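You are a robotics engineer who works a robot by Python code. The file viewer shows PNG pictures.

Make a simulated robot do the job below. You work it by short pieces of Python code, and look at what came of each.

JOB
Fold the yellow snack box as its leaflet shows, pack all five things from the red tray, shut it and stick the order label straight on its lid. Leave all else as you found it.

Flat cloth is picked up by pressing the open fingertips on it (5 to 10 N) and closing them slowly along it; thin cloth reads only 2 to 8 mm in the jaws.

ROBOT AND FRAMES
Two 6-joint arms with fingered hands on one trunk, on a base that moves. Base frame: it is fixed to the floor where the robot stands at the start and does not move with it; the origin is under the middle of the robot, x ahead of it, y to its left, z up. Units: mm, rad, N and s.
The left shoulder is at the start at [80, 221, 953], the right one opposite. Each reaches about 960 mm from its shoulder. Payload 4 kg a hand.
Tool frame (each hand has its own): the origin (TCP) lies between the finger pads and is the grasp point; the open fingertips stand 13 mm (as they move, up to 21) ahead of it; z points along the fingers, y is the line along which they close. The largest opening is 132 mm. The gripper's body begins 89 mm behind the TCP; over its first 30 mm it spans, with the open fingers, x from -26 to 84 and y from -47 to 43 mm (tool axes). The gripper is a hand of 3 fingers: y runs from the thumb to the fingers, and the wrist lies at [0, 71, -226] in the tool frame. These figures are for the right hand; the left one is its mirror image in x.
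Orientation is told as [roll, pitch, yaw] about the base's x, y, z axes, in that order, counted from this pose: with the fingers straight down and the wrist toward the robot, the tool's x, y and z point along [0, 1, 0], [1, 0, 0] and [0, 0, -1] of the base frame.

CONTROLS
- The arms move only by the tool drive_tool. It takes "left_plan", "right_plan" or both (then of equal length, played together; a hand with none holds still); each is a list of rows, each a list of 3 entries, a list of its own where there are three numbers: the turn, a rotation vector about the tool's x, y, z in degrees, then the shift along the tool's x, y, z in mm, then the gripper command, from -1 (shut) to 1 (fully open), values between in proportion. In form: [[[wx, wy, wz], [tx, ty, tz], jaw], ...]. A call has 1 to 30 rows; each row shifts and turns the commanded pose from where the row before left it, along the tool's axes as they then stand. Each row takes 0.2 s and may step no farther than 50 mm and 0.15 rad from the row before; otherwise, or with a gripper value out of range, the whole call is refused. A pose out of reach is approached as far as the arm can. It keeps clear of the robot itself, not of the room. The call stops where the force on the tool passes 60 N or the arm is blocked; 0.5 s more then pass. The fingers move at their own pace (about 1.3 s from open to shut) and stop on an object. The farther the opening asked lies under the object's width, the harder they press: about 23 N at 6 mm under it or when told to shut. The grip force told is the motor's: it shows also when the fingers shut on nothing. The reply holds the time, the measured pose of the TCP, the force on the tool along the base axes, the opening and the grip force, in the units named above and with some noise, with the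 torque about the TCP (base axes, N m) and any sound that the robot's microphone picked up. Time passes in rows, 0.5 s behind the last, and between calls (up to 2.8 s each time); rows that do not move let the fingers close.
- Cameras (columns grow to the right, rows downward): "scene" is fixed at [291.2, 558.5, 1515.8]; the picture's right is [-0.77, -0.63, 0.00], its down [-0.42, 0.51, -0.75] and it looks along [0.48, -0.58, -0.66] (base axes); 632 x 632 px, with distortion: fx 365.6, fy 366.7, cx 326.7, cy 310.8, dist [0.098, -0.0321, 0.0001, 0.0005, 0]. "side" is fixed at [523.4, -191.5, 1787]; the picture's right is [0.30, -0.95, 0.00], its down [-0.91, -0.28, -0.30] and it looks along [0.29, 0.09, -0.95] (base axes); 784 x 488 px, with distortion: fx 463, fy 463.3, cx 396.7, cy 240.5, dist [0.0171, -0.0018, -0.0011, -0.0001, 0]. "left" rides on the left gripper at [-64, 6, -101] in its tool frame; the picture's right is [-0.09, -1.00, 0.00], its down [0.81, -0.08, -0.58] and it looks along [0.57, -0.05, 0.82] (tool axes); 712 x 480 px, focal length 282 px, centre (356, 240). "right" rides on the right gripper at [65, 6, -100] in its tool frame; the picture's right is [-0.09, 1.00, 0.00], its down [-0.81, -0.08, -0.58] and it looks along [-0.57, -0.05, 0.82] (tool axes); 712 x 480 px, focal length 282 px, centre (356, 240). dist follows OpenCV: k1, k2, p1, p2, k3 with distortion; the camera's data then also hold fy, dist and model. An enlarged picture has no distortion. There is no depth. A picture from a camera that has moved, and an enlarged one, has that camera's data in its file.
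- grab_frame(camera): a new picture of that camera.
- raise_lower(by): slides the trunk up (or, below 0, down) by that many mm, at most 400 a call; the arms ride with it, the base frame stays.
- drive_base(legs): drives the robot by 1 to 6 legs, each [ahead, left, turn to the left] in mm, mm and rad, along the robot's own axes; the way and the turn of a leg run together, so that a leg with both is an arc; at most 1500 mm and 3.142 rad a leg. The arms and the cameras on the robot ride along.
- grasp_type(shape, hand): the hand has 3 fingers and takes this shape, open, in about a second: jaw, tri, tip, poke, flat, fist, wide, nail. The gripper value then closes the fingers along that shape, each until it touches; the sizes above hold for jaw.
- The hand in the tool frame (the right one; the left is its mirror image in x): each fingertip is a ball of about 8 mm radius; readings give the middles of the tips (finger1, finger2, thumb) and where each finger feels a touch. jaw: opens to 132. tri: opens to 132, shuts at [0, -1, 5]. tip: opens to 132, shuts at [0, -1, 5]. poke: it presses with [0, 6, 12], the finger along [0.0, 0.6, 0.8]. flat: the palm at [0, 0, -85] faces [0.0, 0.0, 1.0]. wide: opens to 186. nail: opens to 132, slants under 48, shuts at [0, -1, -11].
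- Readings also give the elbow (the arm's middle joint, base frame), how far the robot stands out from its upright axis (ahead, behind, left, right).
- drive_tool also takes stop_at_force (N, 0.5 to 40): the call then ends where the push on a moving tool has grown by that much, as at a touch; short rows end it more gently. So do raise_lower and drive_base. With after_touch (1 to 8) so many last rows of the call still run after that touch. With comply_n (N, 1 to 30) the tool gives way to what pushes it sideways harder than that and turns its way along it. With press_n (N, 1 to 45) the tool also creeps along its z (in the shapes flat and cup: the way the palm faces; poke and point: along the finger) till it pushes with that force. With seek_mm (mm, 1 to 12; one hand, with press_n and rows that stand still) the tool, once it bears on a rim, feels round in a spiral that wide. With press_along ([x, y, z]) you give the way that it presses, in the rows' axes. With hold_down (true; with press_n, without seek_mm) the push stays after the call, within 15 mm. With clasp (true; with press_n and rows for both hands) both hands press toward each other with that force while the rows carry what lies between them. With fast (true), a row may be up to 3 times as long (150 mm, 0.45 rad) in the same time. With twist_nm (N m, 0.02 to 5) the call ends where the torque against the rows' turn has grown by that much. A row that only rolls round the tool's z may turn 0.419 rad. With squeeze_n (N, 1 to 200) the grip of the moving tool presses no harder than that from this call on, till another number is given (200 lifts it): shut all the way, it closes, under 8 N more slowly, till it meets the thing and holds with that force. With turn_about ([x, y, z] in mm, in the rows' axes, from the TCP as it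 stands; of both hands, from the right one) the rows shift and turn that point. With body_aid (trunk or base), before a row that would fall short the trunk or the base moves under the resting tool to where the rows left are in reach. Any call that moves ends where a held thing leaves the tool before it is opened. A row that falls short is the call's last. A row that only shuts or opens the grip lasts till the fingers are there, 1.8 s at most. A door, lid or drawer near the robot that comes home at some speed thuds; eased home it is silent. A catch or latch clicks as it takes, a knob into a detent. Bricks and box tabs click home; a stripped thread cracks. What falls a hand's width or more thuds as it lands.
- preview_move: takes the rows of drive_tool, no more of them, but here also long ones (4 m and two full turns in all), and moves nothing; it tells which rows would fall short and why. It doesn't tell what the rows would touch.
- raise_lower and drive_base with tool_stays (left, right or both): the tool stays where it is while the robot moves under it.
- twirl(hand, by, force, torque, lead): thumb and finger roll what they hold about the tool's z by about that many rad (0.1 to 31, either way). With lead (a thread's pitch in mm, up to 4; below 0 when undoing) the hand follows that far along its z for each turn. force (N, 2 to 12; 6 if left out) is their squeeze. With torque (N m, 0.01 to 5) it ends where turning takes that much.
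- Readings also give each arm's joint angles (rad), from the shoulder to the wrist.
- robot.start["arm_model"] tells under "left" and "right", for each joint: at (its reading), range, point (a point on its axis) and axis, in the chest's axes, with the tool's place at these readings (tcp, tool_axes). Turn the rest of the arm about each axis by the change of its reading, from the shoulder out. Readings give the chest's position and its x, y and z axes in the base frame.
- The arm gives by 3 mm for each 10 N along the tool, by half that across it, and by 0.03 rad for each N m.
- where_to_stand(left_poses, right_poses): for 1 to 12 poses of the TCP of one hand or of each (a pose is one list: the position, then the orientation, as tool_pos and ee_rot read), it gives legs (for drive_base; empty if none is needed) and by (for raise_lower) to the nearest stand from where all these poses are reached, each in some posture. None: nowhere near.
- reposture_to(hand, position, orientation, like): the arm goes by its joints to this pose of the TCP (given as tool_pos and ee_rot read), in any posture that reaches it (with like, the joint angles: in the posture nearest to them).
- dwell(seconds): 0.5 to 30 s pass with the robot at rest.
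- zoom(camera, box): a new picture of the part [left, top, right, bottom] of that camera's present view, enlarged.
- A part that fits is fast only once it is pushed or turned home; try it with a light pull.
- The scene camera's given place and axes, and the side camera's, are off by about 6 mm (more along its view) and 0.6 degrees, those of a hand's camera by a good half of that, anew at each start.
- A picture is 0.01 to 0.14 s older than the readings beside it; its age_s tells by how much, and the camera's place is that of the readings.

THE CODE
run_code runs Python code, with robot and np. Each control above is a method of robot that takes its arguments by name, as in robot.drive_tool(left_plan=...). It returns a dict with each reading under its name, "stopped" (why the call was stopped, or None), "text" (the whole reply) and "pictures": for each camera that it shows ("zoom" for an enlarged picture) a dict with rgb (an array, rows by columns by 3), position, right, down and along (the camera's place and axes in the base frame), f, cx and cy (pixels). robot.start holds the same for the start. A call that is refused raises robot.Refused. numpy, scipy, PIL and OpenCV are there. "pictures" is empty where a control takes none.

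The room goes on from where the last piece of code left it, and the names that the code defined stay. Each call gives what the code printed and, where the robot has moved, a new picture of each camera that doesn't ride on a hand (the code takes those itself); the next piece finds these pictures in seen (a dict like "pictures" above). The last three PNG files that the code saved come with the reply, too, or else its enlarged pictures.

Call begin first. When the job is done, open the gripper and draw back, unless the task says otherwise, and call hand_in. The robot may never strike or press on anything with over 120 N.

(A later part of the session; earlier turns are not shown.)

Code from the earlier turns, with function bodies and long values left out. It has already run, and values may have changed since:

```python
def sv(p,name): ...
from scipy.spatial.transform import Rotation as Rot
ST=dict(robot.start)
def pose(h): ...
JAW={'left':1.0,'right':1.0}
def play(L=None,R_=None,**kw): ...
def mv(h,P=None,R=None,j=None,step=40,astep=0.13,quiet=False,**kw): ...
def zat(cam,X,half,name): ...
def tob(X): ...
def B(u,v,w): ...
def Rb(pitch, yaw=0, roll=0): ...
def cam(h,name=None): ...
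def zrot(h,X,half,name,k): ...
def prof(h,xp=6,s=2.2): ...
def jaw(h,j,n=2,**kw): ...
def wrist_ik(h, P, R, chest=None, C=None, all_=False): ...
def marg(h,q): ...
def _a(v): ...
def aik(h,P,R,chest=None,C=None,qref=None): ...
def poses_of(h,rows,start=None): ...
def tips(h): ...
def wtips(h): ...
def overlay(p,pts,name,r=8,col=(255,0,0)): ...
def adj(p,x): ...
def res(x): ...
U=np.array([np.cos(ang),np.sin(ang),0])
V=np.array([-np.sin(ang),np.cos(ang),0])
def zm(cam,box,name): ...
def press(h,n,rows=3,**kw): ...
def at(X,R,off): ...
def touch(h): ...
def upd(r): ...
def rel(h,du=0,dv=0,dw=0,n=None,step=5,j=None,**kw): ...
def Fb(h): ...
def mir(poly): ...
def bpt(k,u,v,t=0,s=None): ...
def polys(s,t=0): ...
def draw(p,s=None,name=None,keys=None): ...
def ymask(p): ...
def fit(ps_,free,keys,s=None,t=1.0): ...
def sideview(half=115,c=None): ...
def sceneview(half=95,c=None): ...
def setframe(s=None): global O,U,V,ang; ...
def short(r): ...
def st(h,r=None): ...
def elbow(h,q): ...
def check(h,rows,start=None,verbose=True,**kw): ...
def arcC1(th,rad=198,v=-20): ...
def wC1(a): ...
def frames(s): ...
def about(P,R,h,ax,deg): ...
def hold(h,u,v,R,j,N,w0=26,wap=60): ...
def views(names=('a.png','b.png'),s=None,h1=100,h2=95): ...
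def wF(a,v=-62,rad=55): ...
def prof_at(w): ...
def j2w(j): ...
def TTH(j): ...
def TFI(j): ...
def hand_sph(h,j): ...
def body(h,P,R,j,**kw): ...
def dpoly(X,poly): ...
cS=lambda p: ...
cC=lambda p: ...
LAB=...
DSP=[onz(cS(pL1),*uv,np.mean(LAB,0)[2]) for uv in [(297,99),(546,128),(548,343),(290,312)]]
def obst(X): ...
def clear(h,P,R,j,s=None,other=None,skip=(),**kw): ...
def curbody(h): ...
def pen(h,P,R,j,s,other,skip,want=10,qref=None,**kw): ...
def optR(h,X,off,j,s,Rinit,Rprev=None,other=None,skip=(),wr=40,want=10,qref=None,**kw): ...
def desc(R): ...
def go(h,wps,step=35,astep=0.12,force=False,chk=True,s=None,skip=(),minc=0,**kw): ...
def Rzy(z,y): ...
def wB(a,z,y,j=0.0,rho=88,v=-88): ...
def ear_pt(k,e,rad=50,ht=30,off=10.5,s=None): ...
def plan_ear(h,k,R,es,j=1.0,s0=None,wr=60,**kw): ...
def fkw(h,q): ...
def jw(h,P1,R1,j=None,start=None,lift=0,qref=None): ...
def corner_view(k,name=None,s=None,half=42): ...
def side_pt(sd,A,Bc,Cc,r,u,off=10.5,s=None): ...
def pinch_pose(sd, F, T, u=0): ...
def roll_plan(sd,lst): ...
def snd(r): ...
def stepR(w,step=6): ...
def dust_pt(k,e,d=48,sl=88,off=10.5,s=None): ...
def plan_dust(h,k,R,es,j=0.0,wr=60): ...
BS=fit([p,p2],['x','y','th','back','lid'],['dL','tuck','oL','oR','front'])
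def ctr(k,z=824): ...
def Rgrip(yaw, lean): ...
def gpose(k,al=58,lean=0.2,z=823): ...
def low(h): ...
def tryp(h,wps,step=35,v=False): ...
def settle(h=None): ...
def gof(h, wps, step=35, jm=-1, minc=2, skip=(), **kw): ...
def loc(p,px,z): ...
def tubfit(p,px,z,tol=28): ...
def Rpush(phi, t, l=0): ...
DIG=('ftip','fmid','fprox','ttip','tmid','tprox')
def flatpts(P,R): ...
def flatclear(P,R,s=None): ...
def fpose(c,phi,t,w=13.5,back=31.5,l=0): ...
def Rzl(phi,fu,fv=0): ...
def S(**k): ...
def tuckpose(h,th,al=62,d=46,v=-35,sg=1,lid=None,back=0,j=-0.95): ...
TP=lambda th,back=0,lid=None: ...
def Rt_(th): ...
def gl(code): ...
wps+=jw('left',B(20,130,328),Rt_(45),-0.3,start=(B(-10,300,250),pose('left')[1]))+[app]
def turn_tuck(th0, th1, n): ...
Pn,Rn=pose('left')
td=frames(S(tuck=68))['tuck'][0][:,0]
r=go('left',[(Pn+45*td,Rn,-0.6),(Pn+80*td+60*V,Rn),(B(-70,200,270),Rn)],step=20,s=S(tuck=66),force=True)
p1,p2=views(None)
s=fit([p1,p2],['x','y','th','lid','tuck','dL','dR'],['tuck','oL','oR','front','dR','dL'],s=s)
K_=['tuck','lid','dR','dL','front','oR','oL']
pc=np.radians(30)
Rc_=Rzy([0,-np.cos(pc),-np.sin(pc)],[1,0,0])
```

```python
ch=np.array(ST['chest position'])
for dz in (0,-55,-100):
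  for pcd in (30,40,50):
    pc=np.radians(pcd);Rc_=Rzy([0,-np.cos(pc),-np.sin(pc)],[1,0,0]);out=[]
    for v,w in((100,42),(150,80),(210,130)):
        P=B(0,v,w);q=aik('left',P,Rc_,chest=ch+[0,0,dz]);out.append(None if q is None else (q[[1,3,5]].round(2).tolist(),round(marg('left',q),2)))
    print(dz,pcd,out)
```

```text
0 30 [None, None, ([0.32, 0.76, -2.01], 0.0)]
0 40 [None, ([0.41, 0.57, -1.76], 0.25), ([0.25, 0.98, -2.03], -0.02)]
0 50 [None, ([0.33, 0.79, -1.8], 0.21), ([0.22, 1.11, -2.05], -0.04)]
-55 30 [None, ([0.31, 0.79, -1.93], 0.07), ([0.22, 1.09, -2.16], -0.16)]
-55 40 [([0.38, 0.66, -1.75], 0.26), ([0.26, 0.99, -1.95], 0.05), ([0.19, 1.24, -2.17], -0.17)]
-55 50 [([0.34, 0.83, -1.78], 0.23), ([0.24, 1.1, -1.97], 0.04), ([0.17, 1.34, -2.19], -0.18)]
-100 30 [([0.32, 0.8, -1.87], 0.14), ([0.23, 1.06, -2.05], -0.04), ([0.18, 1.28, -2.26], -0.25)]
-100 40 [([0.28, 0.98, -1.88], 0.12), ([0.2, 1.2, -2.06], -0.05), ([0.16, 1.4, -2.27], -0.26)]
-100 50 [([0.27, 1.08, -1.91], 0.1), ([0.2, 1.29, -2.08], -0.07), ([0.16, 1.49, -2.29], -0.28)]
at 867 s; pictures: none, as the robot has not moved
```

```python
def lidpose(psi,th,d=42,sep=70,v=-20,gap=0,roll=0):
    s=S(lid=90-psi,tuck=th);F=frames(s)
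    Xf=bpt('tuck',288+d,v,-9.5-gap,s);Rl,tl=F['lid'];xf=(Xf-tl)@Rl
    dn=xf[2]+9.5;Xt=bpt('lid',xf[0]-np.sqrt(sep**2-dn**2),v,-9.5,s)
    y=(Xf-Xt)/sep;z=np.cross(-V,y);z=z if (z@Rl[:,2])>0 else -z
    R=np.c_[np.cross(y,z),y,z]@Rot.from_euler('y',roll).as_matrix();j=(sep-16)/66-1
    return Xt-R@TTH(j),R,j,s,288-(xf[0]-np.sqrt(sep**2-dn**2))
seqL=[(91,63),(75,63),(60,63),(45,63),(34,63),(31,80),(30,95),(29,106),(21,106)]
for dz in (-30,-55):
  print(dz)
  for psi,th in seqL:
    P,R,j,s,a=lidpose(psi,th);kw=dict(chest=ch+[0,0,dz]);q=aik('right',P,R,**kw)
    print(psi,th,'a',round(a),tob(P).round(0),'lean %.0f'%np.degrees(np.arcsin(R[:,2]@U)),None if q is None else (q.round(2),round(marg('right',q),2),elbow('right',q).round(0)),clear('right',P,R,j,s,skip=(('ttip','lid'),('ftip','tuck')),**kw)[:2])
```

```text
-30
91 63 a 28 [ 67. -20. 219.] lean -54 None [(11.3, 'tmid', 'lid'), (14.7, 'fmid', 'tuck')]
75 63 a 28 [ 27. -20. 212.] lean -38 (array([-0.26,  0.54,  0.  ,  1.1 , -0.  , -1.6 , -3.09]), -0.09, array([ 295., -163., -301.])) [(11.3, 'tmid', 'lid'), (14.7, 'fmid', 'tuck')]
60 63 a 28 [ -8. -20. 195.] lean -23 (array([-0.27,  0.26,  0.  ,  1.52, -0.02, -1.48, -3.08]), -0.08, array([ 205., -186., -352.])) [(11.3, 'tmid', 'lid'), (14.7, 'fmid', 'tuck')]
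45 63 a 28 [-37. -20. 169.] lean -8 (array([-0.29,  0.01,  0.  ,  1.75, -0.05, -1.2 , -3.06]), -0.06, array([ 117., -209., -374.])) [(11.3, 'tmid', 'lid'), (14.7, 'fmid', 'tuck')]
34 63 a 28 [-53. -20. 146.] lean 3 (array([-0.3 , -0.15,  0.  ,  1.82, -0.08, -0.91, -3.02]), -0.02, array([  59., -227., -376.])) [(11.3, 'tmid', 'lid'), (14.7, 'fmid', 'tuck')]
31 80 a 33 [-52. -20. 132.] lean 14 (array([-0.31, -0.25,  0.  ,  1.81, -0.14, -0.64, -2.96]), 0.04, array([  26., -238., -373.])) [(11.0, 'tmid', 'lid'), (16.7, 'fmid', 'tuck')]
30 95 a 41 [-46. -20. 124.] lean 18 (array([-0.32, -0.26,  0.  ,  1.77, -0.19, -0.5 , -2.91]), 0.09, array([  20., -240., -372.])) [(10.7, 'tmid', 'lid'), (18.3, 'fmid', 'tuck')]
29 106 a 49 [-40. -20. 118.] lean 20 (array([-0.31, -0.25,  0.  ,  1.73, -0.21, -0.45, -2.89]), 0.11, array([  23., -239., -372.])) [(10.7, 'tmid', 'lid'), (19.1, 'fmid', 'tuck')]
21 106 a 49 [-45. -20. 101.] lean 28 (array([-0.33, -0.31,  0.  ,  1.66, -0.56, -0.21, -2.54]), 0.46, array([   5., -246., -369.])) [(-0.4, 'ftip', 'front'), (10.7, 'tmid', 'lid')]
-55
91 63 a 28 [ 67. -20. 219.] lean -54 None [(11.3, 'tmid', 'lid'), (14.7, 'fmid', 'tuck')]
75 63 a 28 [ 27. -20. 212.] lean -38 (array([-0.26,  0.54,  0.  ,  1.18, -0.  , -1.67, -3.09]), -0.09, array([ 295., -163., -301.])) [(11.3, 'tmid', 'lid'), (14.7, 'fmid', 'tuck')]
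60 63 a 28 [ -8. -20. 195.] lean -23 (array([-0.27,  0.27,  0.  ,  1.58, -0.02, -1.55, -3.08]), -0.08, array([ 208., -185., -351.])) [(11.3, 'tmid', 'lid'), (14.7, 'fmid', 'tuck')]
45 63 a 28 [-37. -20. 169.] lean -8 (array([-0.29,  0.02,  0.  ,  1.82, -0.04, -1.27, -3.06]), -0.06, array([ 120., -209., -374.])) [(11.3, 'tmid', 'lid'), (14.7, 'fmid', 'tuck')]
34 63 a 28 [-53. -20. 146.] lean 3 (array([-0.3 , -0.15,  0.  ,  1.89, -0.08, -0.99, -3.03]), -0.03, array([  59., -227., -376.])) [(11.3, 'tmid', 'lid'), (14.7, 'fmid', 'tuck')]
31 80 a 33 [-52. -20. 132.] lean 14 (array([-0.31, -0.25,  0.  ,  1.89, -0.13, -0.71, -2.98]), 0.02, array([  24., -238., -372.])) [(11.0, 'tmid', 'lid'), (16.7, 'fmid', 'tuck')]
30 95 a 41 [-46. -20. 124.] lean 18 (array([-0.32, -0.27,  0.  ,  1.85, -0.17, -0.57, -2.94]), 0.06, array([  17., -241., -371.])) [(10.7, 'tmid', 'lid'), (18.3, 'fmid', 'tuck')]
29 106 a 49 [-40. -20. 118.] lean 20 (array([-0.31, -0.27,  0.  ,  1.82, -0.19, -0.52, -2.92]), 0.08, array([  19., -240., -372.])) [(10.7, 'tmid', 'lid'), (19.1, 'fmid', 'tuck')]
21 106 a 49 [-45. -20. 101.] lean 28 (array([-0.33, -0.32,  0.  ,  1.75, -0.43, -0.27, -2.68]), 0.32, array([  -1., -248., -367.])) [(-0.4, 'ftip', 'front'), (10.7, 'tmid', 'lid')]
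at 867 s; pictures: none, as the robot has not moved
```

```python
for dz in (0,-40):
  kw=dict(chest=ch+[0,0,dz]);print('dz',dz)
  for pcd in (25,35,45):
    pc=np.radians(pcd);Rc_=Rzy([0,np.cos(pc),-np.sin(pc)],[1,0,0]);out=[]
    for v,w in((-100,42),(-150,70),(-190,110)):
        P=B(0,v,w);q=aik('right',P,Rc_,**kw);out.append(None if q is None else (q[[1,3,5]].round(2).tolist(),round(marg('right',q),2)))
    print(' clamp',pcd,out)
  for psi,th in seqL:
    P,R,j,s,a=lidpose(psi,th,v=0);q=aik('left',P,R,**kw)
    print(psi,th,None if q is None else (q.round(2),round(marg('left',q),2),elbow('left',q).round(0)))
```

```text
dz 0
 clamp 25 [None, None, None]
 clamp 35 [None, None, None]
 clamp 45 [None, None, None]
91 63 None
75 63 (array([-0.47,  0.74,  0.  ,  0.67, -0.03, -1.37, -2.46]), 0.42, array([ 328.,   95., -251.]))
60 63 (array([-0.58,  0.45,  0.  ,  1.15, -0.22, -1.39, -2.34]), 0.62, array([ 244.,  113., -320.]))
45 63 (array([-0.71,  0.27,  0.  ,  1.33, -0.46, -1.27, -2.16]), 0.74, array([ 182.,  131., -350.]))
34 63 (array([-0.82,  0.18,  0.  ,  1.35, -0.69, -1.18, -1.96]), 0.83, array([ 151.,  144., -361.]))
31 80 (array([-0.89,  0.15,  0.  ,  1.3 , -0.92, -1.12, -1.76]), 0.89, array([ 137.,  148., -365.]))
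30 95 (array([-0.91,  0.15,  0.  ,  1.24, -1.03, -1.09, -1.66]), 0.92, array([ 136.,  147., -364.]))
29 106 (array([-0.91,  0.16,  0.  ,  1.2 , -1.07, -1.07, -1.62]), 0.94, array([ 138.,  144., -363.]))
21 106 (array([-0.97,  0.17,  0.  ,  1.07, -1.29, -1.09, -1.39]), 0.82, array([ 135.,  138., -363.]))
dz -40
 clamp 25 [None, None, None]
 clamp 35 [None, None, None]
 clamp 45 [None, None, None]
91 63 None
75 63 (array([-0.47,  0.7 ,  0.  ,  0.86, -0.03, -1.52, -2.47]), 0.48, array([ 319.,   99., -262.]))
60 63 (array([-0.58,  0.45,  0.  ,  1.27, -0.21, -1.5 , -2.37]), 0.51, array([ 243.,  114., -321.]))
45 63 (array([-0.71,  0.27,  0.  ,  1.45, -0.45, -1.38, -2.22]), 0.63, array([ 182.,  132., -351.]))
34 63 (array([-0.82,  0.17,  0.  ,  1.48, -0.66, -1.27, -2.04]), 0.74, array([ 148.,  146., -362.]))
31 80 (array([-0.89,  0.13,  0.  ,  1.44, -0.88, -1.2 , -1.87]), 0.81, array([ 132.,  154., -366.]))
30 95 (array([-0.91,  0.12,  0.  ,  1.4 , -0.98, -1.16, -1.78]), 0.85, array([ 130.,  154., -367.]))
29 106 (array([-0.91,  0.13,  0.  ,  1.36, -1.02, -1.14, -1.74]), 0.87, array([ 132.,  153., -366.]))
21 106 (array([-0.97,  0.12,  0.  ,  1.26, -1.22, -1.14, -1.54]), 0.87, array([ 125.,  152., -367.]))
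at 867 s; pictures: none, as the robot has not moved
```

```python
print([tob(np.array(x)).round(0) for x in DSP],[tob(np.array(x)).round(0) for x in LAB])
for dz in (0,-40,-70):
  kw=dict(chest=ch+[0,0,dz]);print('dz',dz)
  for pcd in (35,45,55):
    pc=np.radians(pcd);Rc_=Rzy([0,np.cos(pc),-np.sin(pc)],[-1,0,0]);out=[]
    for v,w in((-100,45),(-150,75),(-170,130)):
        P=B(0,v,w);q=aik('right',P,Rc_,**kw);out.append(None if q is None else (q[[3,4,5,6]].round(2).tolist(),round(marg('right',q),2)))
    print(' clamp',pcd,out,[c for c in clear('right',B(0,-100,45),Rc_,1,**kw) if c[1] not in DIG][:2])
```

```text
[array([  53., -345.,   74.]), array([  49., -461.,   74.]), array([ -57., -457.,   74.]), array([ -53., -340.,   74.])] [array([  26., -364.,   74.]), array([  23., -440.,   73.]), array([ -90., -436.,   74.]), array([ -87., -360.,   73.])]
dz 0
 clamp 35 [None, None, ([0.43, 1.24, -1.22, 2.22], 0.18)] [(31.5, 'cam', 'table'), (50.0, 'palm', 'oR')]
 clamp 45 [None, ([0.41, 1.22, -1.03, 2.11], 0.16), ([0.85, 1.08, -1.18, 2.4], 0.6)] [(40.1, 'palm', 'dR'), (47.5, 'palm', 'oR')]
 clamp 55 [([0.74, 1.09, -0.85, 2.26], 0.49), ([0.82, 1.02, -0.98, 2.31], 0.57), ([1.08, 0.92, -1.12, 2.48], 0.53)] [(23.6, 'palm', 'dR'), (46.1, 'palm', 'oR')]
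dz -40
 clamp 35 [None, ([0.34, 1.29, -1.17, 2.16], 0.09), ([0.82, 1.17, -1.31, 2.46], 0.54)] [(31.5, 'cam', 'table'), (50.0, 'palm', 'oR')]
 clamp 45 [([0.77, 1.16, -1.02, 2.33], 0.52), ([0.82, 1.1, -1.13, 2.37], 0.57), ([1.06, 1.03, -1.26, 2.54], 0.46)] [(40.1, 'palm', 'dR'), (47.5, 'palm', 'oR')]
 clamp 55 [([1.01, 0.97, -0.94, 2.45], 0.55), ([1.05, 0.93, -1.07, 2.47], 0.54), ([1.25, 0.87, -1.2, 2.59], 0.41)] [(23.6, 'palm', 'dR'), (46.1, 'palm', 'oR')]
dz -70
 clamp 35 [([0.68, 1.27, -1.14, 2.34], 0.43), ([0.72, 1.21, -1.25, 2.39], 0.47), ([0.99, 1.14, -1.35, 2.58], 0.43)] [(31.5, 'cam', 'table'), (50.0, 'palm', 'oR')]
 clamp 45 [([0.97, 1.09, -1.08, 2.46], 0.54), ([1.0, 1.05, -1.19, 2.49], 0.51), ([1.19, 1.0, -1.31, 2.63], 0.37)] [(40.1, 'palm', 'dR'), (47.5, 'palm', 'oR')]
 clamp 55 [([1.15, 0.91, -1.01, 2.56], 0.44), ([1.19, 0.89, -1.13, 2.56], 0.44), ([1.35, 0.85, -1.26, 2.67], 0.34)] [(23.6, 'palm', 'dR'), (46.1, 'palm', 'oR')]
at 867 s; pictures: none, as the robot has not moved
```

```python
r=upd(robot.raise_lower(by=-42));print(ST['chest position'])
pc=np.radians(45);Rc_=Rzy([0,np.cos(pc),-np.sin(pc)],[-1,0,0])
wps=[(B(-95,-235,190),None,1.0)]+jw('right',B(-40,-215,170),Rc_,1.0,start=(B(-95,-235,190),pose('right')[1]))
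tryp('right',wps,v=True)
```

```text
[336.7, -14.0, 1537.6]
0 [ -87. -234.  171.] [ 0.16 -0.09  0.    1.87 -0.53 -1.6  -1.29] [  83. -222. -376.] (83.6, 'ftip', 'dR')
2 [ -84. -237.  189.] [ 0.19 -0.09  0.    1.92 -0.49 -1.64 -1.23] [  82. -222. -376.] (85.0, 'ftip', 'dR')
4 [ -63. -243.  188.] [ 0.2  -0.07  0.    1.88 -0.42 -1.63 -1.04] [  89. -223. -376.] (82.6, 'ftip', 'dR')
6 [ -45. -251.  187.] [ 0.22 -0.05  0.    1.85 -0.34 -1.62 -0.84] [  96. -225. -376.] (89.2, 'ttip', 'disp')
8 [ -31. -261.  187.] [ 0.24 -0.03  0.    1.81 -0.26 -1.61 -0.64] [ 102. -227. -376.] (80.3, 'ttip', 'disp')
10 [ -21. -273.  186.] [ 0.26 -0.02  0.    1.78 -0.19 -1.6  -0.45] [ 109. -229. -375.] (73.6, 'ttip', 'disp')
12 [ -14. -286.  183.] [ 0.28  0.    0.    1.74 -0.11 -1.59 -0.25] [ 116. -231. -374.] (68.9, 'ttip', 'disp')
14 [ -11. -299.  179.] [ 0.29  0.02  0.    1.71 -0.03 -1.58 -0.05] [ 122. -234. -374.] (66.1, 'ttip', 'disp')
16 [ -12. -310.  174.] [ 0.31  0.04  0.    1.67  0.04 -1.57  0.14] [ 128. -237. -373.] (64.9, 'ttip', 'disp')
18 [ -15. -320.  166.] [ 0.33  0.06  0.    1.64  0.12 -1.55  0.34] [ 135. -240. -372.] (64.8, 'ttip', 'disp')
20 [ -21. -326.  157.] [ 0.35  0.08  0.    1.61  0.2  -1.54  0.53] [ 141. -244. -370.] (66.1, 'ttip', 'disp')
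22 [ -28. -329.  148.] [ 0.36  0.1   0.    1.57  0.27 -1.53  0.73] [ 147. -247. -369.] (69.0, 'ttip', 'disp')
24 [ -36. -328.  138.] [ 0.38  0.11  0.    1.54  0.35 -1.52  0.93] [ 153. -251. -368.] (73.5, 'ttip', 'disp')
26 [ -44. -323.  129.] [ 0.4   0.13  0.    1.5   0.43 -1.51  1.12] [ 159. -255. -366.] (64.2, 'ftip', 'label')
28 [ -51. -314.  122.] [ 0.42  0.15  0.    1.47  0.5  -1.5   1.32] [ 164. -259. -364.] (49.6, 'ftip', 'label')
30 [ -56. -301.  117.] [ 0.44  0.17  0.    1.43  0.58 -1.49  1.52] [ 170. -264. -362.] (41.4, 'ftip', 'label')
32 [ -59. -285.  116.] [ 0.46  0.19  0.    1.4   0.65 -1.48  1.71] [ 175. -268. -360.] (38.9, 'ftip', 'label')
34 [ -59. -268.  120.] [ 0.47  0.21  0.    1.36  0.73 -1.47  1.91] [ 180. -273. -358.] (55.4, 'ftip', 'label')
36 [ -58. -254.  126.] [ 0.49  0.22  0.    1.33  0.8  -1.46  2.07] [ 184. -278. -356.] (76.8, 'ftip', 'label')
38 [ -55. -242.  133.] [ 0.5   0.24  0.    1.31  0.85 -1.45  2.2 ] [ 187. -281. -355.] (96.2, 'ftip', 'label')
40 [ -51. -232.  144.] [ 0.51  0.25  0.    1.28  0.9  -1.45  2.33] [ 191. -285. -353.] (102.0, 'ttip', 'dR')
42 [ -46. -223.  156.] [ 0.53  0.26  0.    1.26  0.95 -1.44  2.46] [ 194. -288. -352.] (99.9, 'ttip', 'dR')
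44 [ -40. -215.  170.] [ 0.54  0.27  0.    1.24  1.   -1.44  2.59] [ 196. -292. -350.] (98.7, 'ttip', 'dR')
45 marg 0.37 elbow 242 (37.4, 'ftip', 'label', 31) every row is in reach
at 868 s; pictures: scene, side
```

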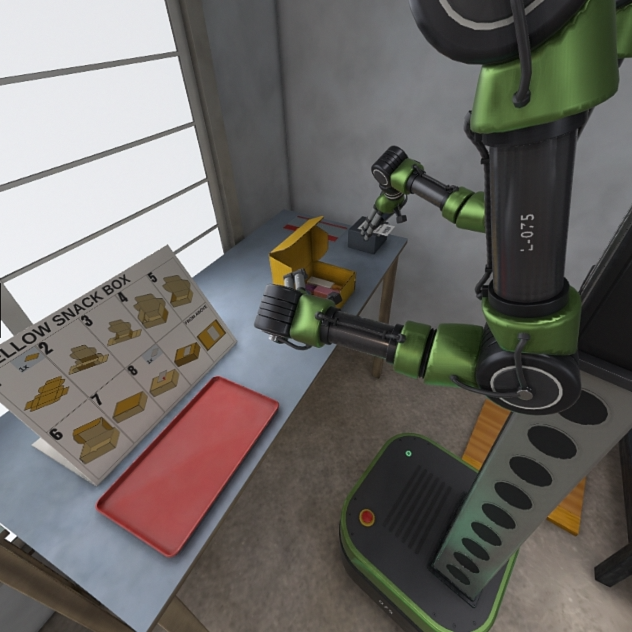

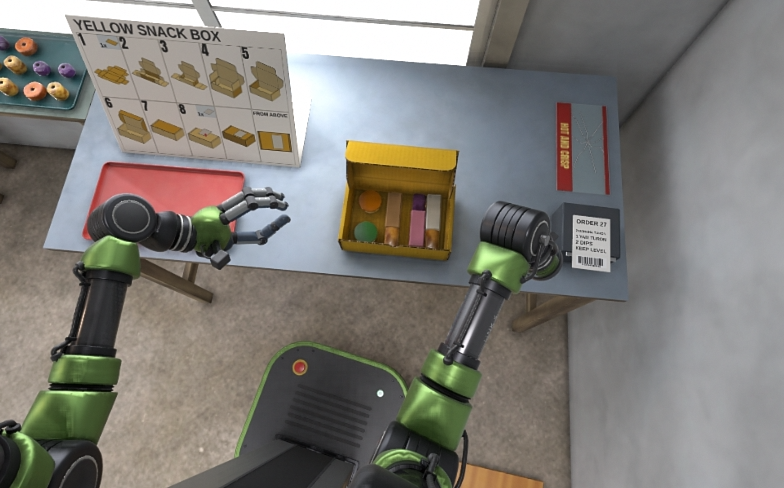

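```python
wps=[(B(-95,-235,190),None,1.0)]+jw('right',B(-20,-205,160),Rc_,1.0,start=(B(-95,-235,190),pose('right')[1]),lift=30)
r=go('right',wps)
r=upd(robot.grasp_type(shape='wide',hand='right'));JAW['right']=1.0;print(ST['right_width'],ST['right_fingertips'])
for j in (0.8,0.6):
    jaw('right',j,3);print(j,ST['right_width'],ST['right_fingertips'])
jaw('right',1,3);p=cam('right','r.png')
```

```text
r tcp [ -19.9 -203.5  158.9] w 0.0 F [ 1.1  0.1 -0.9] touch [] 
   margin 0.36 ((48.1, 'ftip', 'label'), 32, 47)
171.8 [[12.2, 90.4, -2.8], [-12.3, 95.1, -7.6], [0.1, -96.4, -7.6]]
0.8 166.1 [[12.0, 90.7, -5.8], [-12.0, 92.2, -5.6], [0.0, -92.1, -7.2]]
0.6 146.0 [[11.8, 81.6, 0.3], [-12.3, 82.4, 0.9], [-0.3, -84.6, -0.9]]
at 884 s; pictures: scene, side, r.png
```

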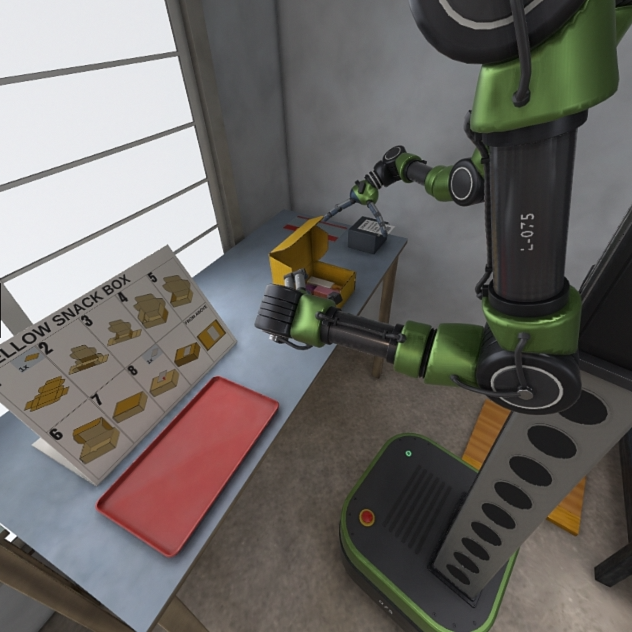

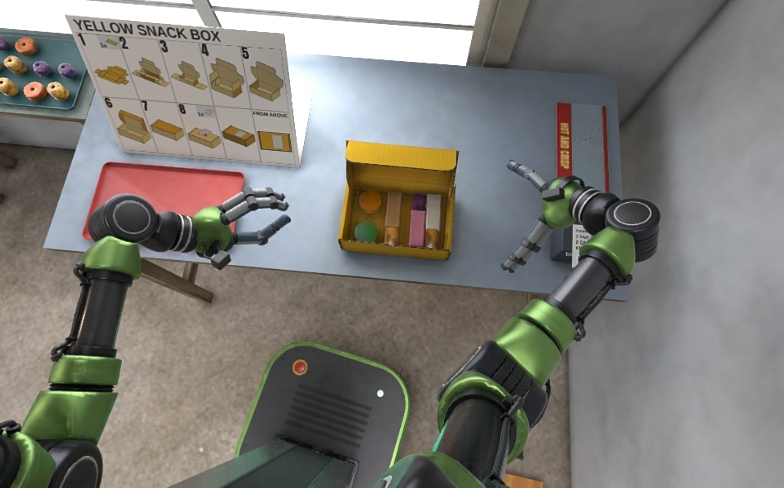

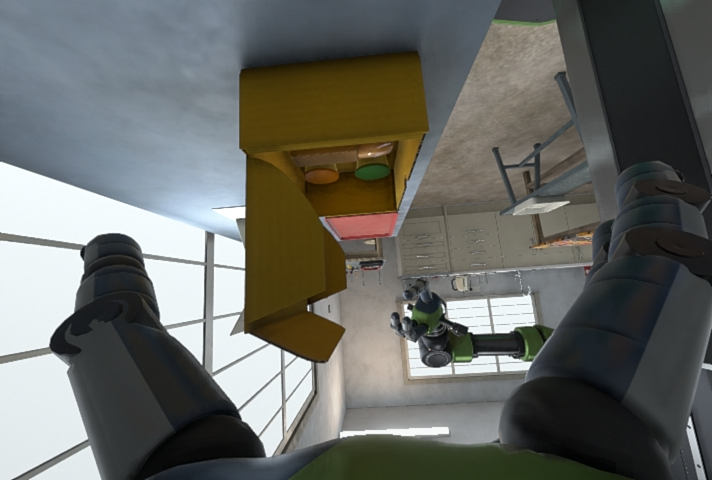

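```python
pc=np.radians(41);Rc_=Rzy([0,np.cos(pc),-np.sin(pc)],[-1,0,0])
r=gof('right',[(B(0,-175,110),Rc_,1.0),(B(0,-140,80),)]);settle('right')
r=mv('right',B(0,-99,48),Rc_,1.0,step=6,stop_at_force=3,quiet=True);settle('right');print(low('right'))
p=cam('right','r.png');p1,p2=views(None);sv(p1,'a.png')
```

```text
r tcp [   0.1 -141.    78.8] w 184.7 F [-0.   0.9  1.1] touch [] 
   margin 0.48 (50.2, 'cam', 'disp', 1)
r tcp [  -0.4 -140.8   78.9] w 184.7 F [0.3 0.1 0.8] touch [] 
r tcp [  0.5 -99.5  48.4] w 184.7 F [0.4 0.5 0.3] touch [] 
[[-101.0, -117.5, 48.2], [-100.7, -101.8, 66.4], [102.4, -110.4, 57.0]]
at 889 s; pictures: scene, side, r.png, a.png
```

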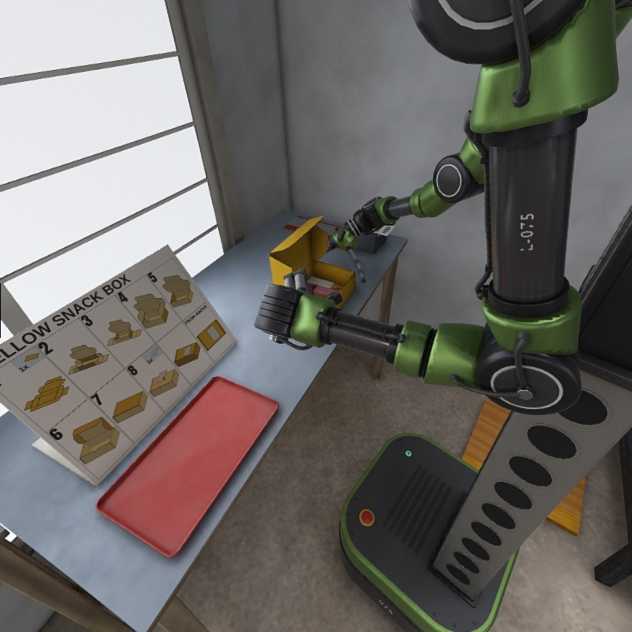

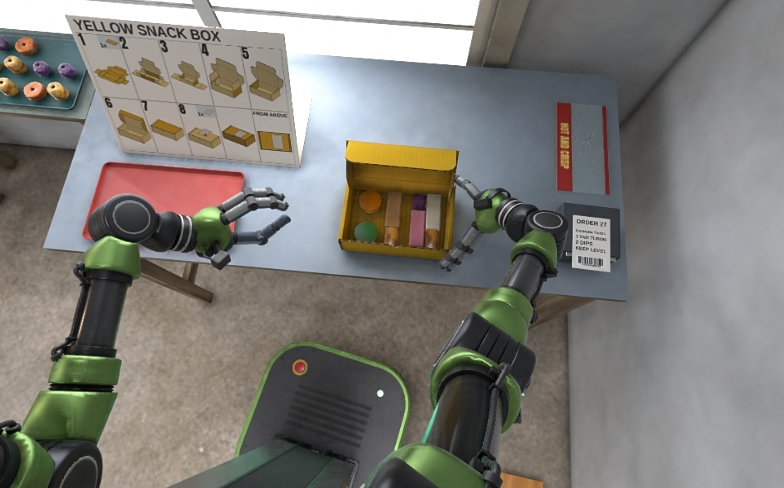

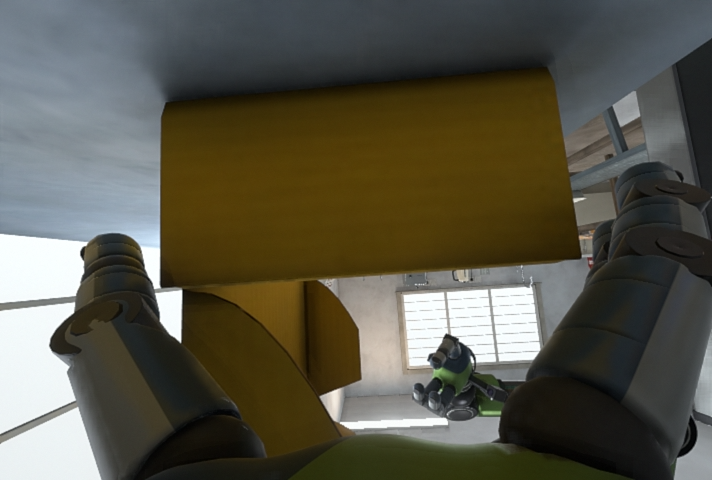

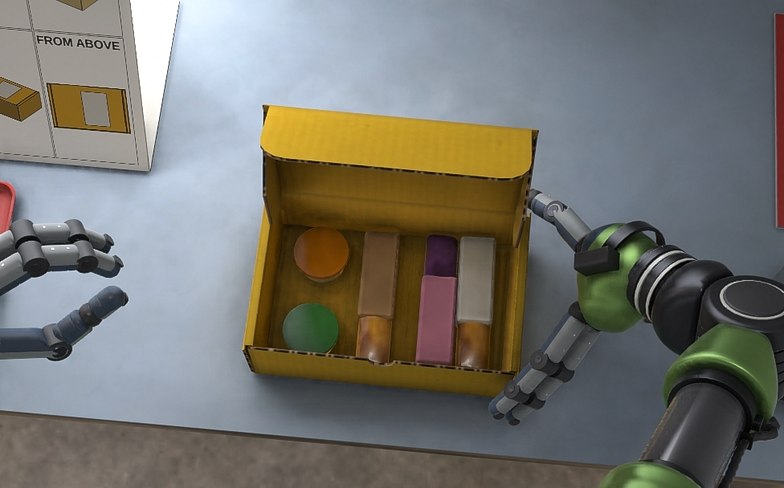

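```python
r=rel('right',dv=2,n=2,j=0.78,squeeze_n=12);st('right',r)
r=jaw('right',0.4,5);st('right',r);print(low('right'),ST['right_finger_force'])
settle('right')
p=cam('right','r.png');p1,p2=views(None)
s=fit([p1,p2],['x','y','th','lid','tuck'],['tuck','oL','oR','front','dR'],s=S())
draw(p1,s,'a.png',K_)
```

```text
r tcp [ -0.9 -97.4  48.6] w 174.6 F [ 0.8 -0.4  0.2] touch [None, None, [72.3, -118.3, 70.4]] 
r tcp [ -0.8 -97.5  48.9] w 166.2 F [ 0.8 -0.6  1.5] touch [None, [-79.4, -111.1, 70.6], [71.3, -116.8, 70.6]] 
[[-89.6, -108.3, 43.7], [-89.1, -93.4, 62.2], [90.7, -102.5, 52.9]] 4.9
r tcp [ -0.8 -97.5  48.9] w 166.2 F [ 1.7 -0.9  2.1] touch [None, [-78.5, -111.6, 70.5], [71.7, -116.9, 69.9]] 
{'x': 853.2, 'y': -86.3, 'th': 12.3, 'lid': 0.1, 'tuck': 60.7} inl 0.71
at 892 s; pictures: scene, side, r.png, a.png
```

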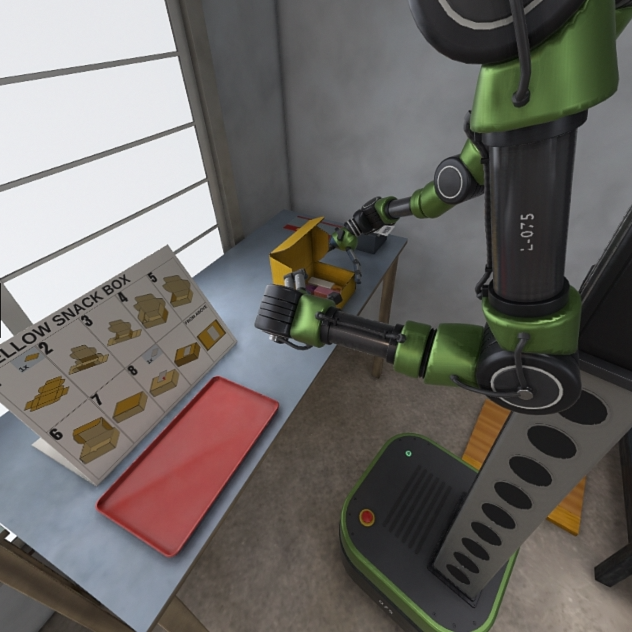

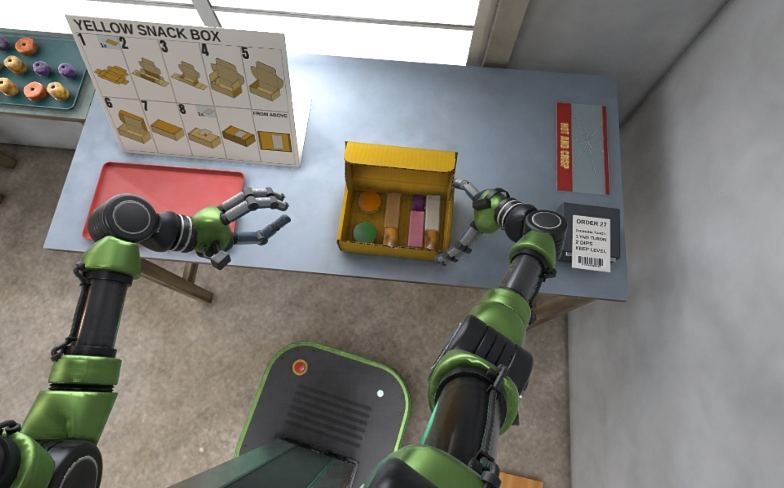

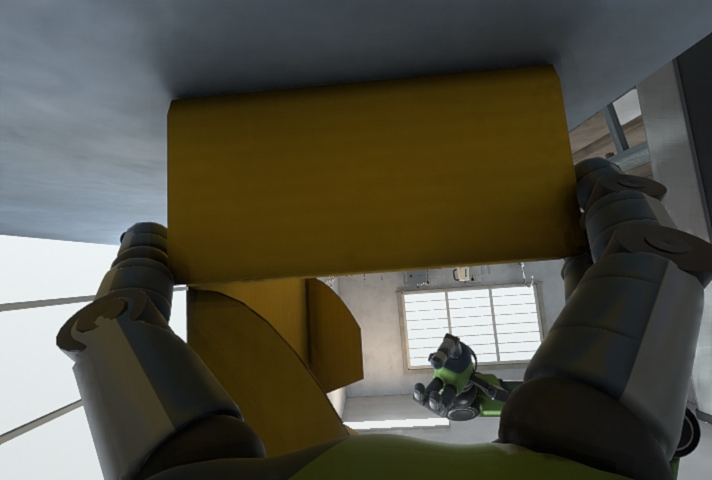

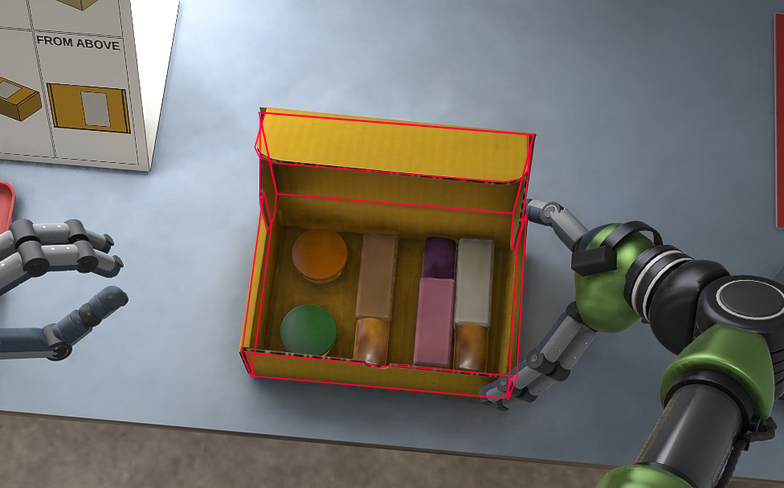

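```python
BS.update(x=s['x'],y=s['y'],th=s['th']);setframe()
r=jaw('right',0.85,3);st('right',r)
r=mv('right',B(0,-105,41),Rc_,0.85,step=4,stop_at_force=3,quiet=True);settle('right')
r=jaw('right',0.72,3,squeeze_n=18);st('right',r)
r=jaw('right',0.3,6);st('right',r);print(low('right'),ST['right_finger_force'])
settle('right')
p=cam('right','r.png');p1,p2=views(None)
s=fit([p1,p2],['x','y','th','lid','tuck'],['tuck','oL','oR','front','dR'],s=S())
draw(p1,s,'a.png',K_)
```

```text
r tcp [  1.  -98.8  48.6] w 168.7 F [-1.  -0.6  0.1] touch [] 
r tcp [   1.5 -105.9   41.1] w 169.5 F [-0.7 -0.4  0.6] touch [None, [-75.7, -117.7, 71.0], None] 
r tcp [   1.9 -106.4   41.4] w 162.4 F [-0.1 -2.1  2. ] touch [[-76.0, -116.5, 37.0], [-74.5, -115.9, 69.0], [75.2, -119.5, 56.9]] 
r tcp [   1.8 -106.3   41.4] w 162.5 F [-0.1 -2.5  0.8] touch [[-75.0, -117.3, 36.4], [-75.4, -117.2, 69.2], [75.1, -119.5, 57.3]] 
[[-83.5, -115.7, 33.1], [-88.1, -101.4, 54.7], [90.8, -109.8, 44.0]] 5.4
r tcp [   1.8 -106.3   41.4] w 161.7 F [-0.5 -1.4  1.1] touch [[-74.9, -116.6, 37.4], [-74.7, -116.2, 69.1], [75.1, -119.1, 56.8]] 
{'x': 853.2, 'y': -85.9, 'th': 12.4, 'lid': -0.1, 'tuck': 61.2} inl 0.73
at 898 s; pictures: scene, side, r.png, a.png
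```

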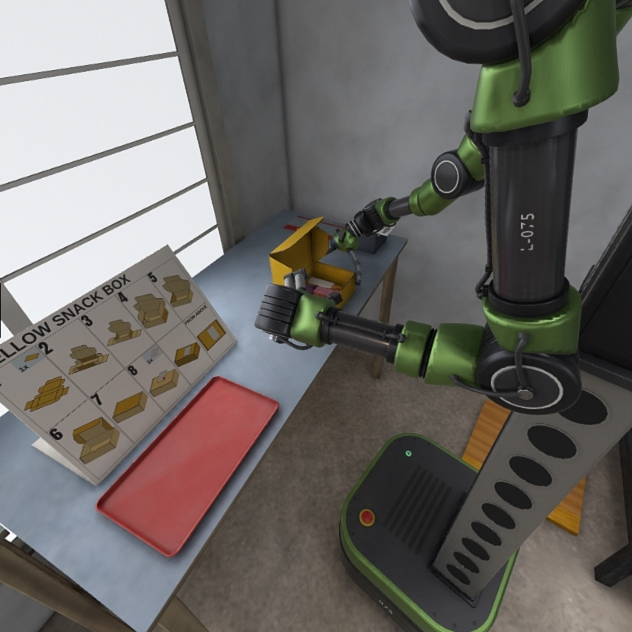

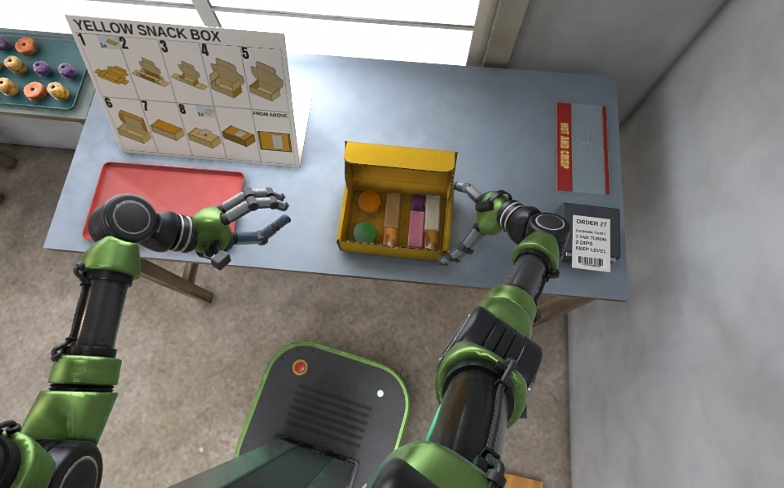

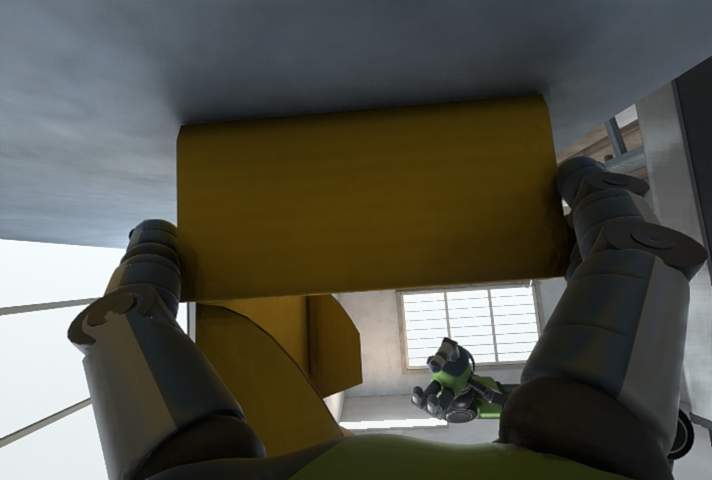

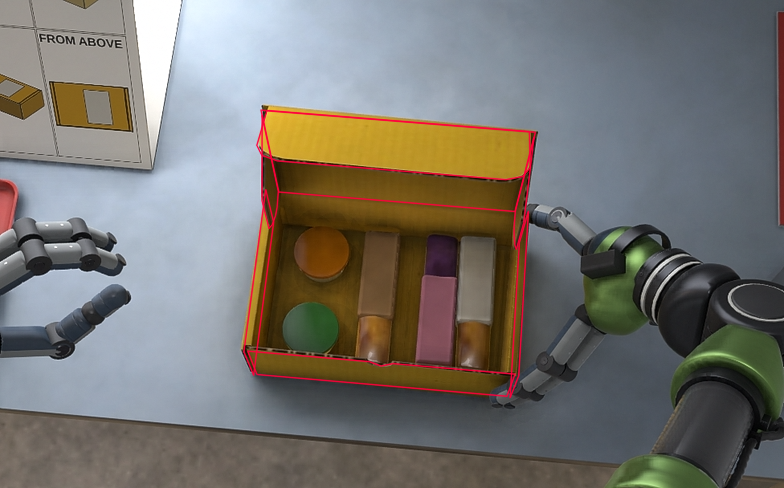

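```python
BS.update(x=s['x'],y=s['y'],th=s['th'],lid=-0.5,tuck=61.5);setframe()
VW=-62
def thumbpose(psi,lean,sep,a=28,th=62,v=None,gap=0):
    v=VW if v is None else v
    s=S(lid=90-psi,tuck=th);Xt=bpt('lid',288-a,v,-9.5-gap,s);l=np.radians(lean)
    R=Rzy([np.sin(l),0,-np.cos(l)],[-np.cos(l),0,-np.sin(l)]);j=(sep-16)/66-1
    return Xt-R@TTH(j),R,j,s
oth=curbody('right')
ph1=[(90.5,-22,115,28,62,None,12),(90.5,-22,115),(80,-22,110),(70,-20,100),(60,-15,92),(50,-7,86),(42,0,82),(35,5,78)]
for x in ph1:
    P,R,j,s=thumbpose(*x);q=aik('left',P,R)
    print(x[:3],tob(P).round(0),None if q is None else (q.round(2),round(marg('left',q),2),elbow('left',q).round(0)),clear('left',P,R,j,s,other=oth,skip=(('ttip','lid'),))[:3])
for psi,th in seqL[4:]:
    P,R,j,s,a=lidpose(psi,th,v=VW);q=aik('left',P,R)
    print(psi,th,tob(P).round(0),None if q is None else (q.round(2),round(marg('left',q),2),elbow('left',q).round(0)),[c for c in clear('left',P,R,j,s,other=oth) if c[2] in('other','front','oR','dR')][:3])
```

```text
(90.5, -22, 115) [ 45. -62. 213.] (array([-0.59,  0.71,  0.  ,  0.88, -0.23, -1.38, -2.32]), 0.63, array([ 306.,   69., -258.])) [(17.5, 'tmid', 'lid'), (18.8, 'fmid', 'tuck'), (21.6, 'ftip', 'tuck')]
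(90.5, -22, 115) [ 33. -62. 213.] (array([-0.6 ,  0.68,  0.  ,  0.94, -0.23, -1.4 , -2.32]), 0.6, array([ 296.,   71., -267.])) [(5.5, 'tmid', 'lid'), (11.6, 'tmid', 'tuck'), (16.5, 'ttip', 'tuck')]
(80, -22, 110) [ 14. -62. 212.] (array([-0.63,  0.63,  0.  ,  1.02, -0.23, -1.44, -2.3 ]), 0.56, array([ 282.,   73., -280.])) [(7.6, 'tmid', 'lid'), (16.0, 'tmid', 'tuck'), (17.6, 'ftip', 'tuck')]
(70, -20, 100) [ -3. -62. 205.] (array([-0.66,  0.57,  0.  ,  1.1 , -0.26, -1.45, -2.27]), 0.56, array([ 264.,   77., -294.])) [(3.1, 'ftip', 'tuck'), (9.4, 'tmid', 'lid'), (15.9, 'fmid', 'tuck')]
(60, -15, 92) [-20. -62. 193.] (array([-0.71,  0.49,  0.  ,  1.2 , -0.34, -1.43, -2.22]), 0.58, array([ 238.,   83., -311.])) [(-2.5, 'ftip', 'tuck'), (10.3, 'tmid', 'lid'), (14.5, 'fmid', 'tuck')]
(50, -7, 86) [-36. -62. 176.] (array([-0.78,  0.41,  0.  ,  1.28, -0.48, -1.37, -2.13]), 0.64, array([ 208.,   92., -329.])) [(-2.1, 'ftip', 'tuck'), (10.7, 'tmid', 'lid'), (13.4, 'fmid', 'tuck')]
(42, 0, 82) [-48. -62. 160.] (array([-0.85,  0.35,  0.  ,  1.3 , -0.62, -1.31, -2.03]), 0.69, array([ 185.,   99., -339.])) [(-2.0, 'ftip', 'tuck'), (10.9, 'tmid', 'lid'), (12.8, 'fmid', 'tuck')]
(35, 5, 78) [-56. -62. 146.] (array([-0.9 ,  0.31,  0.  ,  1.29, -0.72, -1.27, -1.93]), 0.73, array([ 172.,  103., -345.])) [(-0.7, 'ftip', 'tuck'), (11.1, 'tmid', 'lid'), (13.9, 'fmid', 'tuck')]
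34 63 [-53. -62. 146.] (array([-0.88,  0.32,  0.  ,  1.28, -0.69, -1.27, -1.95]), 0.73, array([ 176.,  102., -343.])) [(33.2, 'ttip', 'dR'), (37.1, 'tmid', 'dR'), (40.1, 'wrist', 'other')]
31 80 [-52. -62. 132.] (array([-0.95,  0.28,  0.  ,  1.24, -0.9 , -1.21, -1.79]), 0.79, array([ 161.,  106., -349.])) [(18.9, 'wrist', 'other'), (33.2, 'ttip', 'dR'), (36.9, 'tmid', 'dR')]
30 95 [-46. -62. 124.] (array([-0.97,  0.28,  0.  ,  1.19, -1.01, -1.18, -1.7 ]), 0.82, array([ 158.,  104., -349.])) [(17.0, 'wrist', 'other'), (27.4, 'ftip', 'front'), (30.2, 'ftip', 'dR')]
29 106 [-40. -62. 118.] (array([-0.96,  0.29,  0.  ,  1.15, -1.05, -1.16, -1.66]), 0.84, array([ 160.,  102., -348.])) [(19.3, 'wrist', 'other'), (20.2, 'ftip', 'front'), (25.2, 'ftip', 'dR')]
21 106 [-45. -62. 101.] (array([-1.02,  0.29,  0.  ,  1.03, -1.24, -1.17, -1.46]), 0.78, array([ 154.,   97., -347.])) [(-0.4, 'ftip', 'front'), (11.7, 'fmid', 'front'), (24.8, 'ftip', 'other')]
at 898 s; pictures: none, as the robot has not moved
```

```python
VW=-55
Pa,Ra,ja,_=thumbpose(90.5,-22,120,26,62,None,14)
Pa2=Pa+V*(185-VW)
wps=jw('left',Pa2,Ra,ja)+[(Pa,Ra,ja)]
tryp('left',wps,v=True)
```

```text
0 [-73. 191. 225.] [ 0.24 -0.42  0.    1.98  0.7  -1.48 -1.04] [ -36.  193. -358.] (109.9, 'ftip', 'tuck')
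2 [-70. 185. 219.] [ 0.21 -0.37  0.    1.95  0.64 -1.5  -1.18] [ -19.  200. -363.] (99.6, 'ftip', 'tuck')
4 [-67. 179. 213.] [ 0.17 -0.31  0.    1.93  0.58 -1.51 -1.31] [  -1.  207. -368.] (91.1, 'ftip', 'tuck')
6 [-63. 174. 206.] [ 0.14 -0.26  0.    1.9   0.51 -1.51 -1.44] [  18.  212. -372.] (85.8, 'ftip', 'tuck')
8 [-58. 170. 199.] [ 0.1  -0.21  0.    1.87  0.45 -1.52 -1.57] [  37.  217. -374.] (83.5, 'ftip', 'tuck')
10 [-53. 169. 193.] [ 0.07 -0.16  0.    1.84  0.38 -1.53 -1.7 ] [  57.  219. -376.] (83.4, 'ftip', 'tuck')
12 [-46. 169. 189.] [ 0.03 -0.1   0.    1.81  0.32 -1.54 -1.83] [  77.  221. -377.] (84.5, 'ftip', 'tuck')
14 [-38. 169. 185.] [-0.   -0.05  0.    1.78  0.26 -1.54 -1.96] [  96.  221. -376.] (83.2, 'ftip', 'dL')
16 [-28. 172. 184.] [-0.04  0.    0.    1.75  0.19 -1.55 -2.09] [ 117.  219. -374.] (80.4, 'ftip', 'dL')
18 [-17. 174. 185.] [-0.07  0.05  0.    1.72  0.13 -1.56 -2.22] [ 136.  217. -372.] (77.9, 'ftip', 'dL')
20 [ -4. 178. 187.] [-0.11  0.11  0.    1.7   0.06 -1.56 -2.35] [ 155.  212. -368.] (76.0, 'ftip', 'dL')
22 [ 11. 181. 194.] [-0.14  0.16  0.    1.67  0.   -1.58 -2.48] [ 174.  207. -363.] (75.1, 'ftip', 'dL')
24 [ 27. 183. 204.] [-0.18  0.21  0.    1.64 -0.06 -1.58 -2.61] [ 193.  200. -358.] (74.7, 'ttip', 'dL')
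26 [ 44. 185. 216.] [-0.22  0.26  0.    1.61 -0.13 -1.59 -2.74] [ 209.  192. -351.] (74.6, 'ttip', 'dL')
28 [ 44. 116. 216.] [-0.34  0.35  0.    1.49 -0.16 -1.57 -2.61] [ 233.  166. -338.] (16.3, 'ttip', 'dL')
30 [ 44.  48. 216.] [-0.45  0.46  0.    1.32 -0.19 -1.53 -2.5 ] [ 259.  134. -318.] (13.1, 'ttip', 'lid')
32 [ 44. -21. 216.] [-0.54  0.6   0.    1.08 -0.21 -1.46 -2.39] [ 287.   96. -287.] (13.1, 'ttip', 'lid')
34 marg 0.27 elbow 193 (13.1, 'ttip', 'lid', 29) every row is in reach
at 898 s; pictures: scene, side
```

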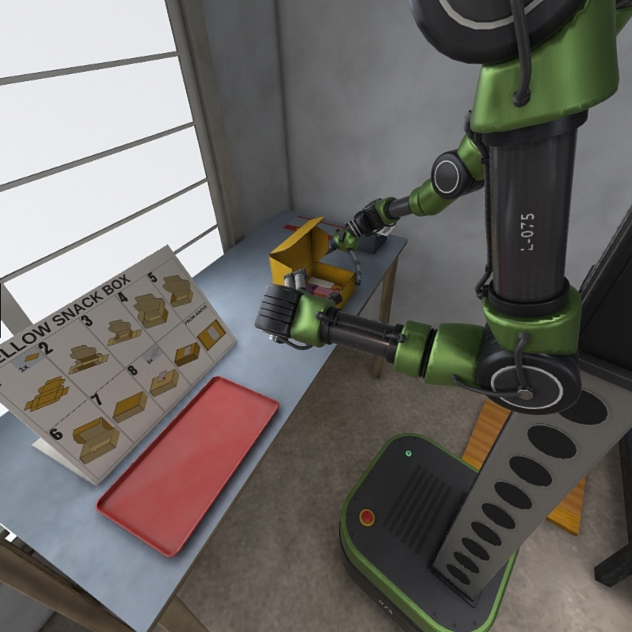

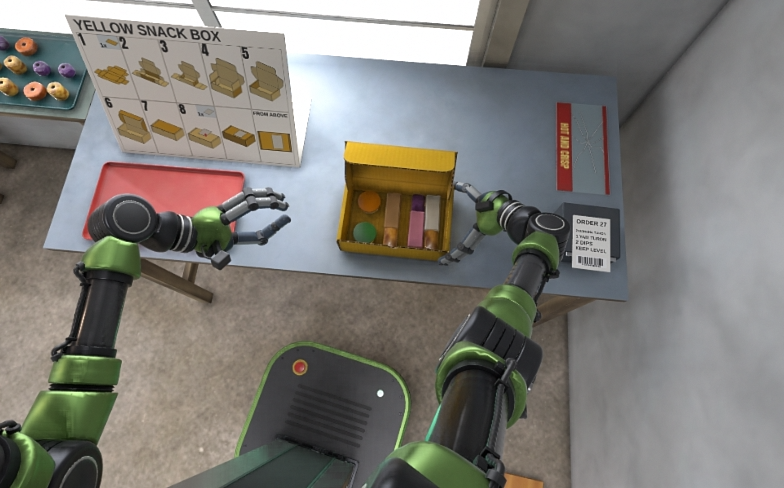

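```python
r=go('left',wps[:-1]);settle('left')
r=go('left',[(Pa+V*(130-VW),Ra,ja)],step=20);settle('left')
p=cam('left','l0.png')
r=go('left',[(Pa,Ra,ja)],step=20,stop_at_force=3);settle('left');st('right',r)
p=cam('left','l.png')
```

```text
l tcp [ 45.4 185.7 218.5] w 104.6 F [ 0.   0.5 -0.6] touch [] 
   margin 0.27 ((74.2, 'ttip', 'dL'), 25, 27)
l tcp [ 45.4 185.5 218.4] w 104.6 F [-0.5 -0.3  1.3] touch [] 
l tcp [ 44.9 128.  215.8] w 104.6 F [ 0.3 -0.1 -0.2] touch [] 
   margin 0.30 ((25.0, 'ttip', 'dL'), 2, 3)
l tcp [ 45.1 128.  215.9] w 104.6 F [-0.6 -0.3 -0.1] touch [] 
l tcp [ 45.3 -52.7 214.8] w 104.6 F [-1.2 -0.3  0.3] touch [] 
   margin 0.39 ((13.1, 'ttip', 'lid'), 9, 10)
l tcp [ 45.4 -52.7 214.8] w 104.6 F [0.1 0.4 0. ] touch [] 
r tcp [   1.3 -106.1   42. ] w 163.5 F [-0.7 -1.   1.7] touch [[-75.6, -115.7, 37.3], [-75.5, -115.3, 69.8], [76.0, -117.9, 57.4]]
at 915 s; pictures: scene, side, l0.png, l.png
```

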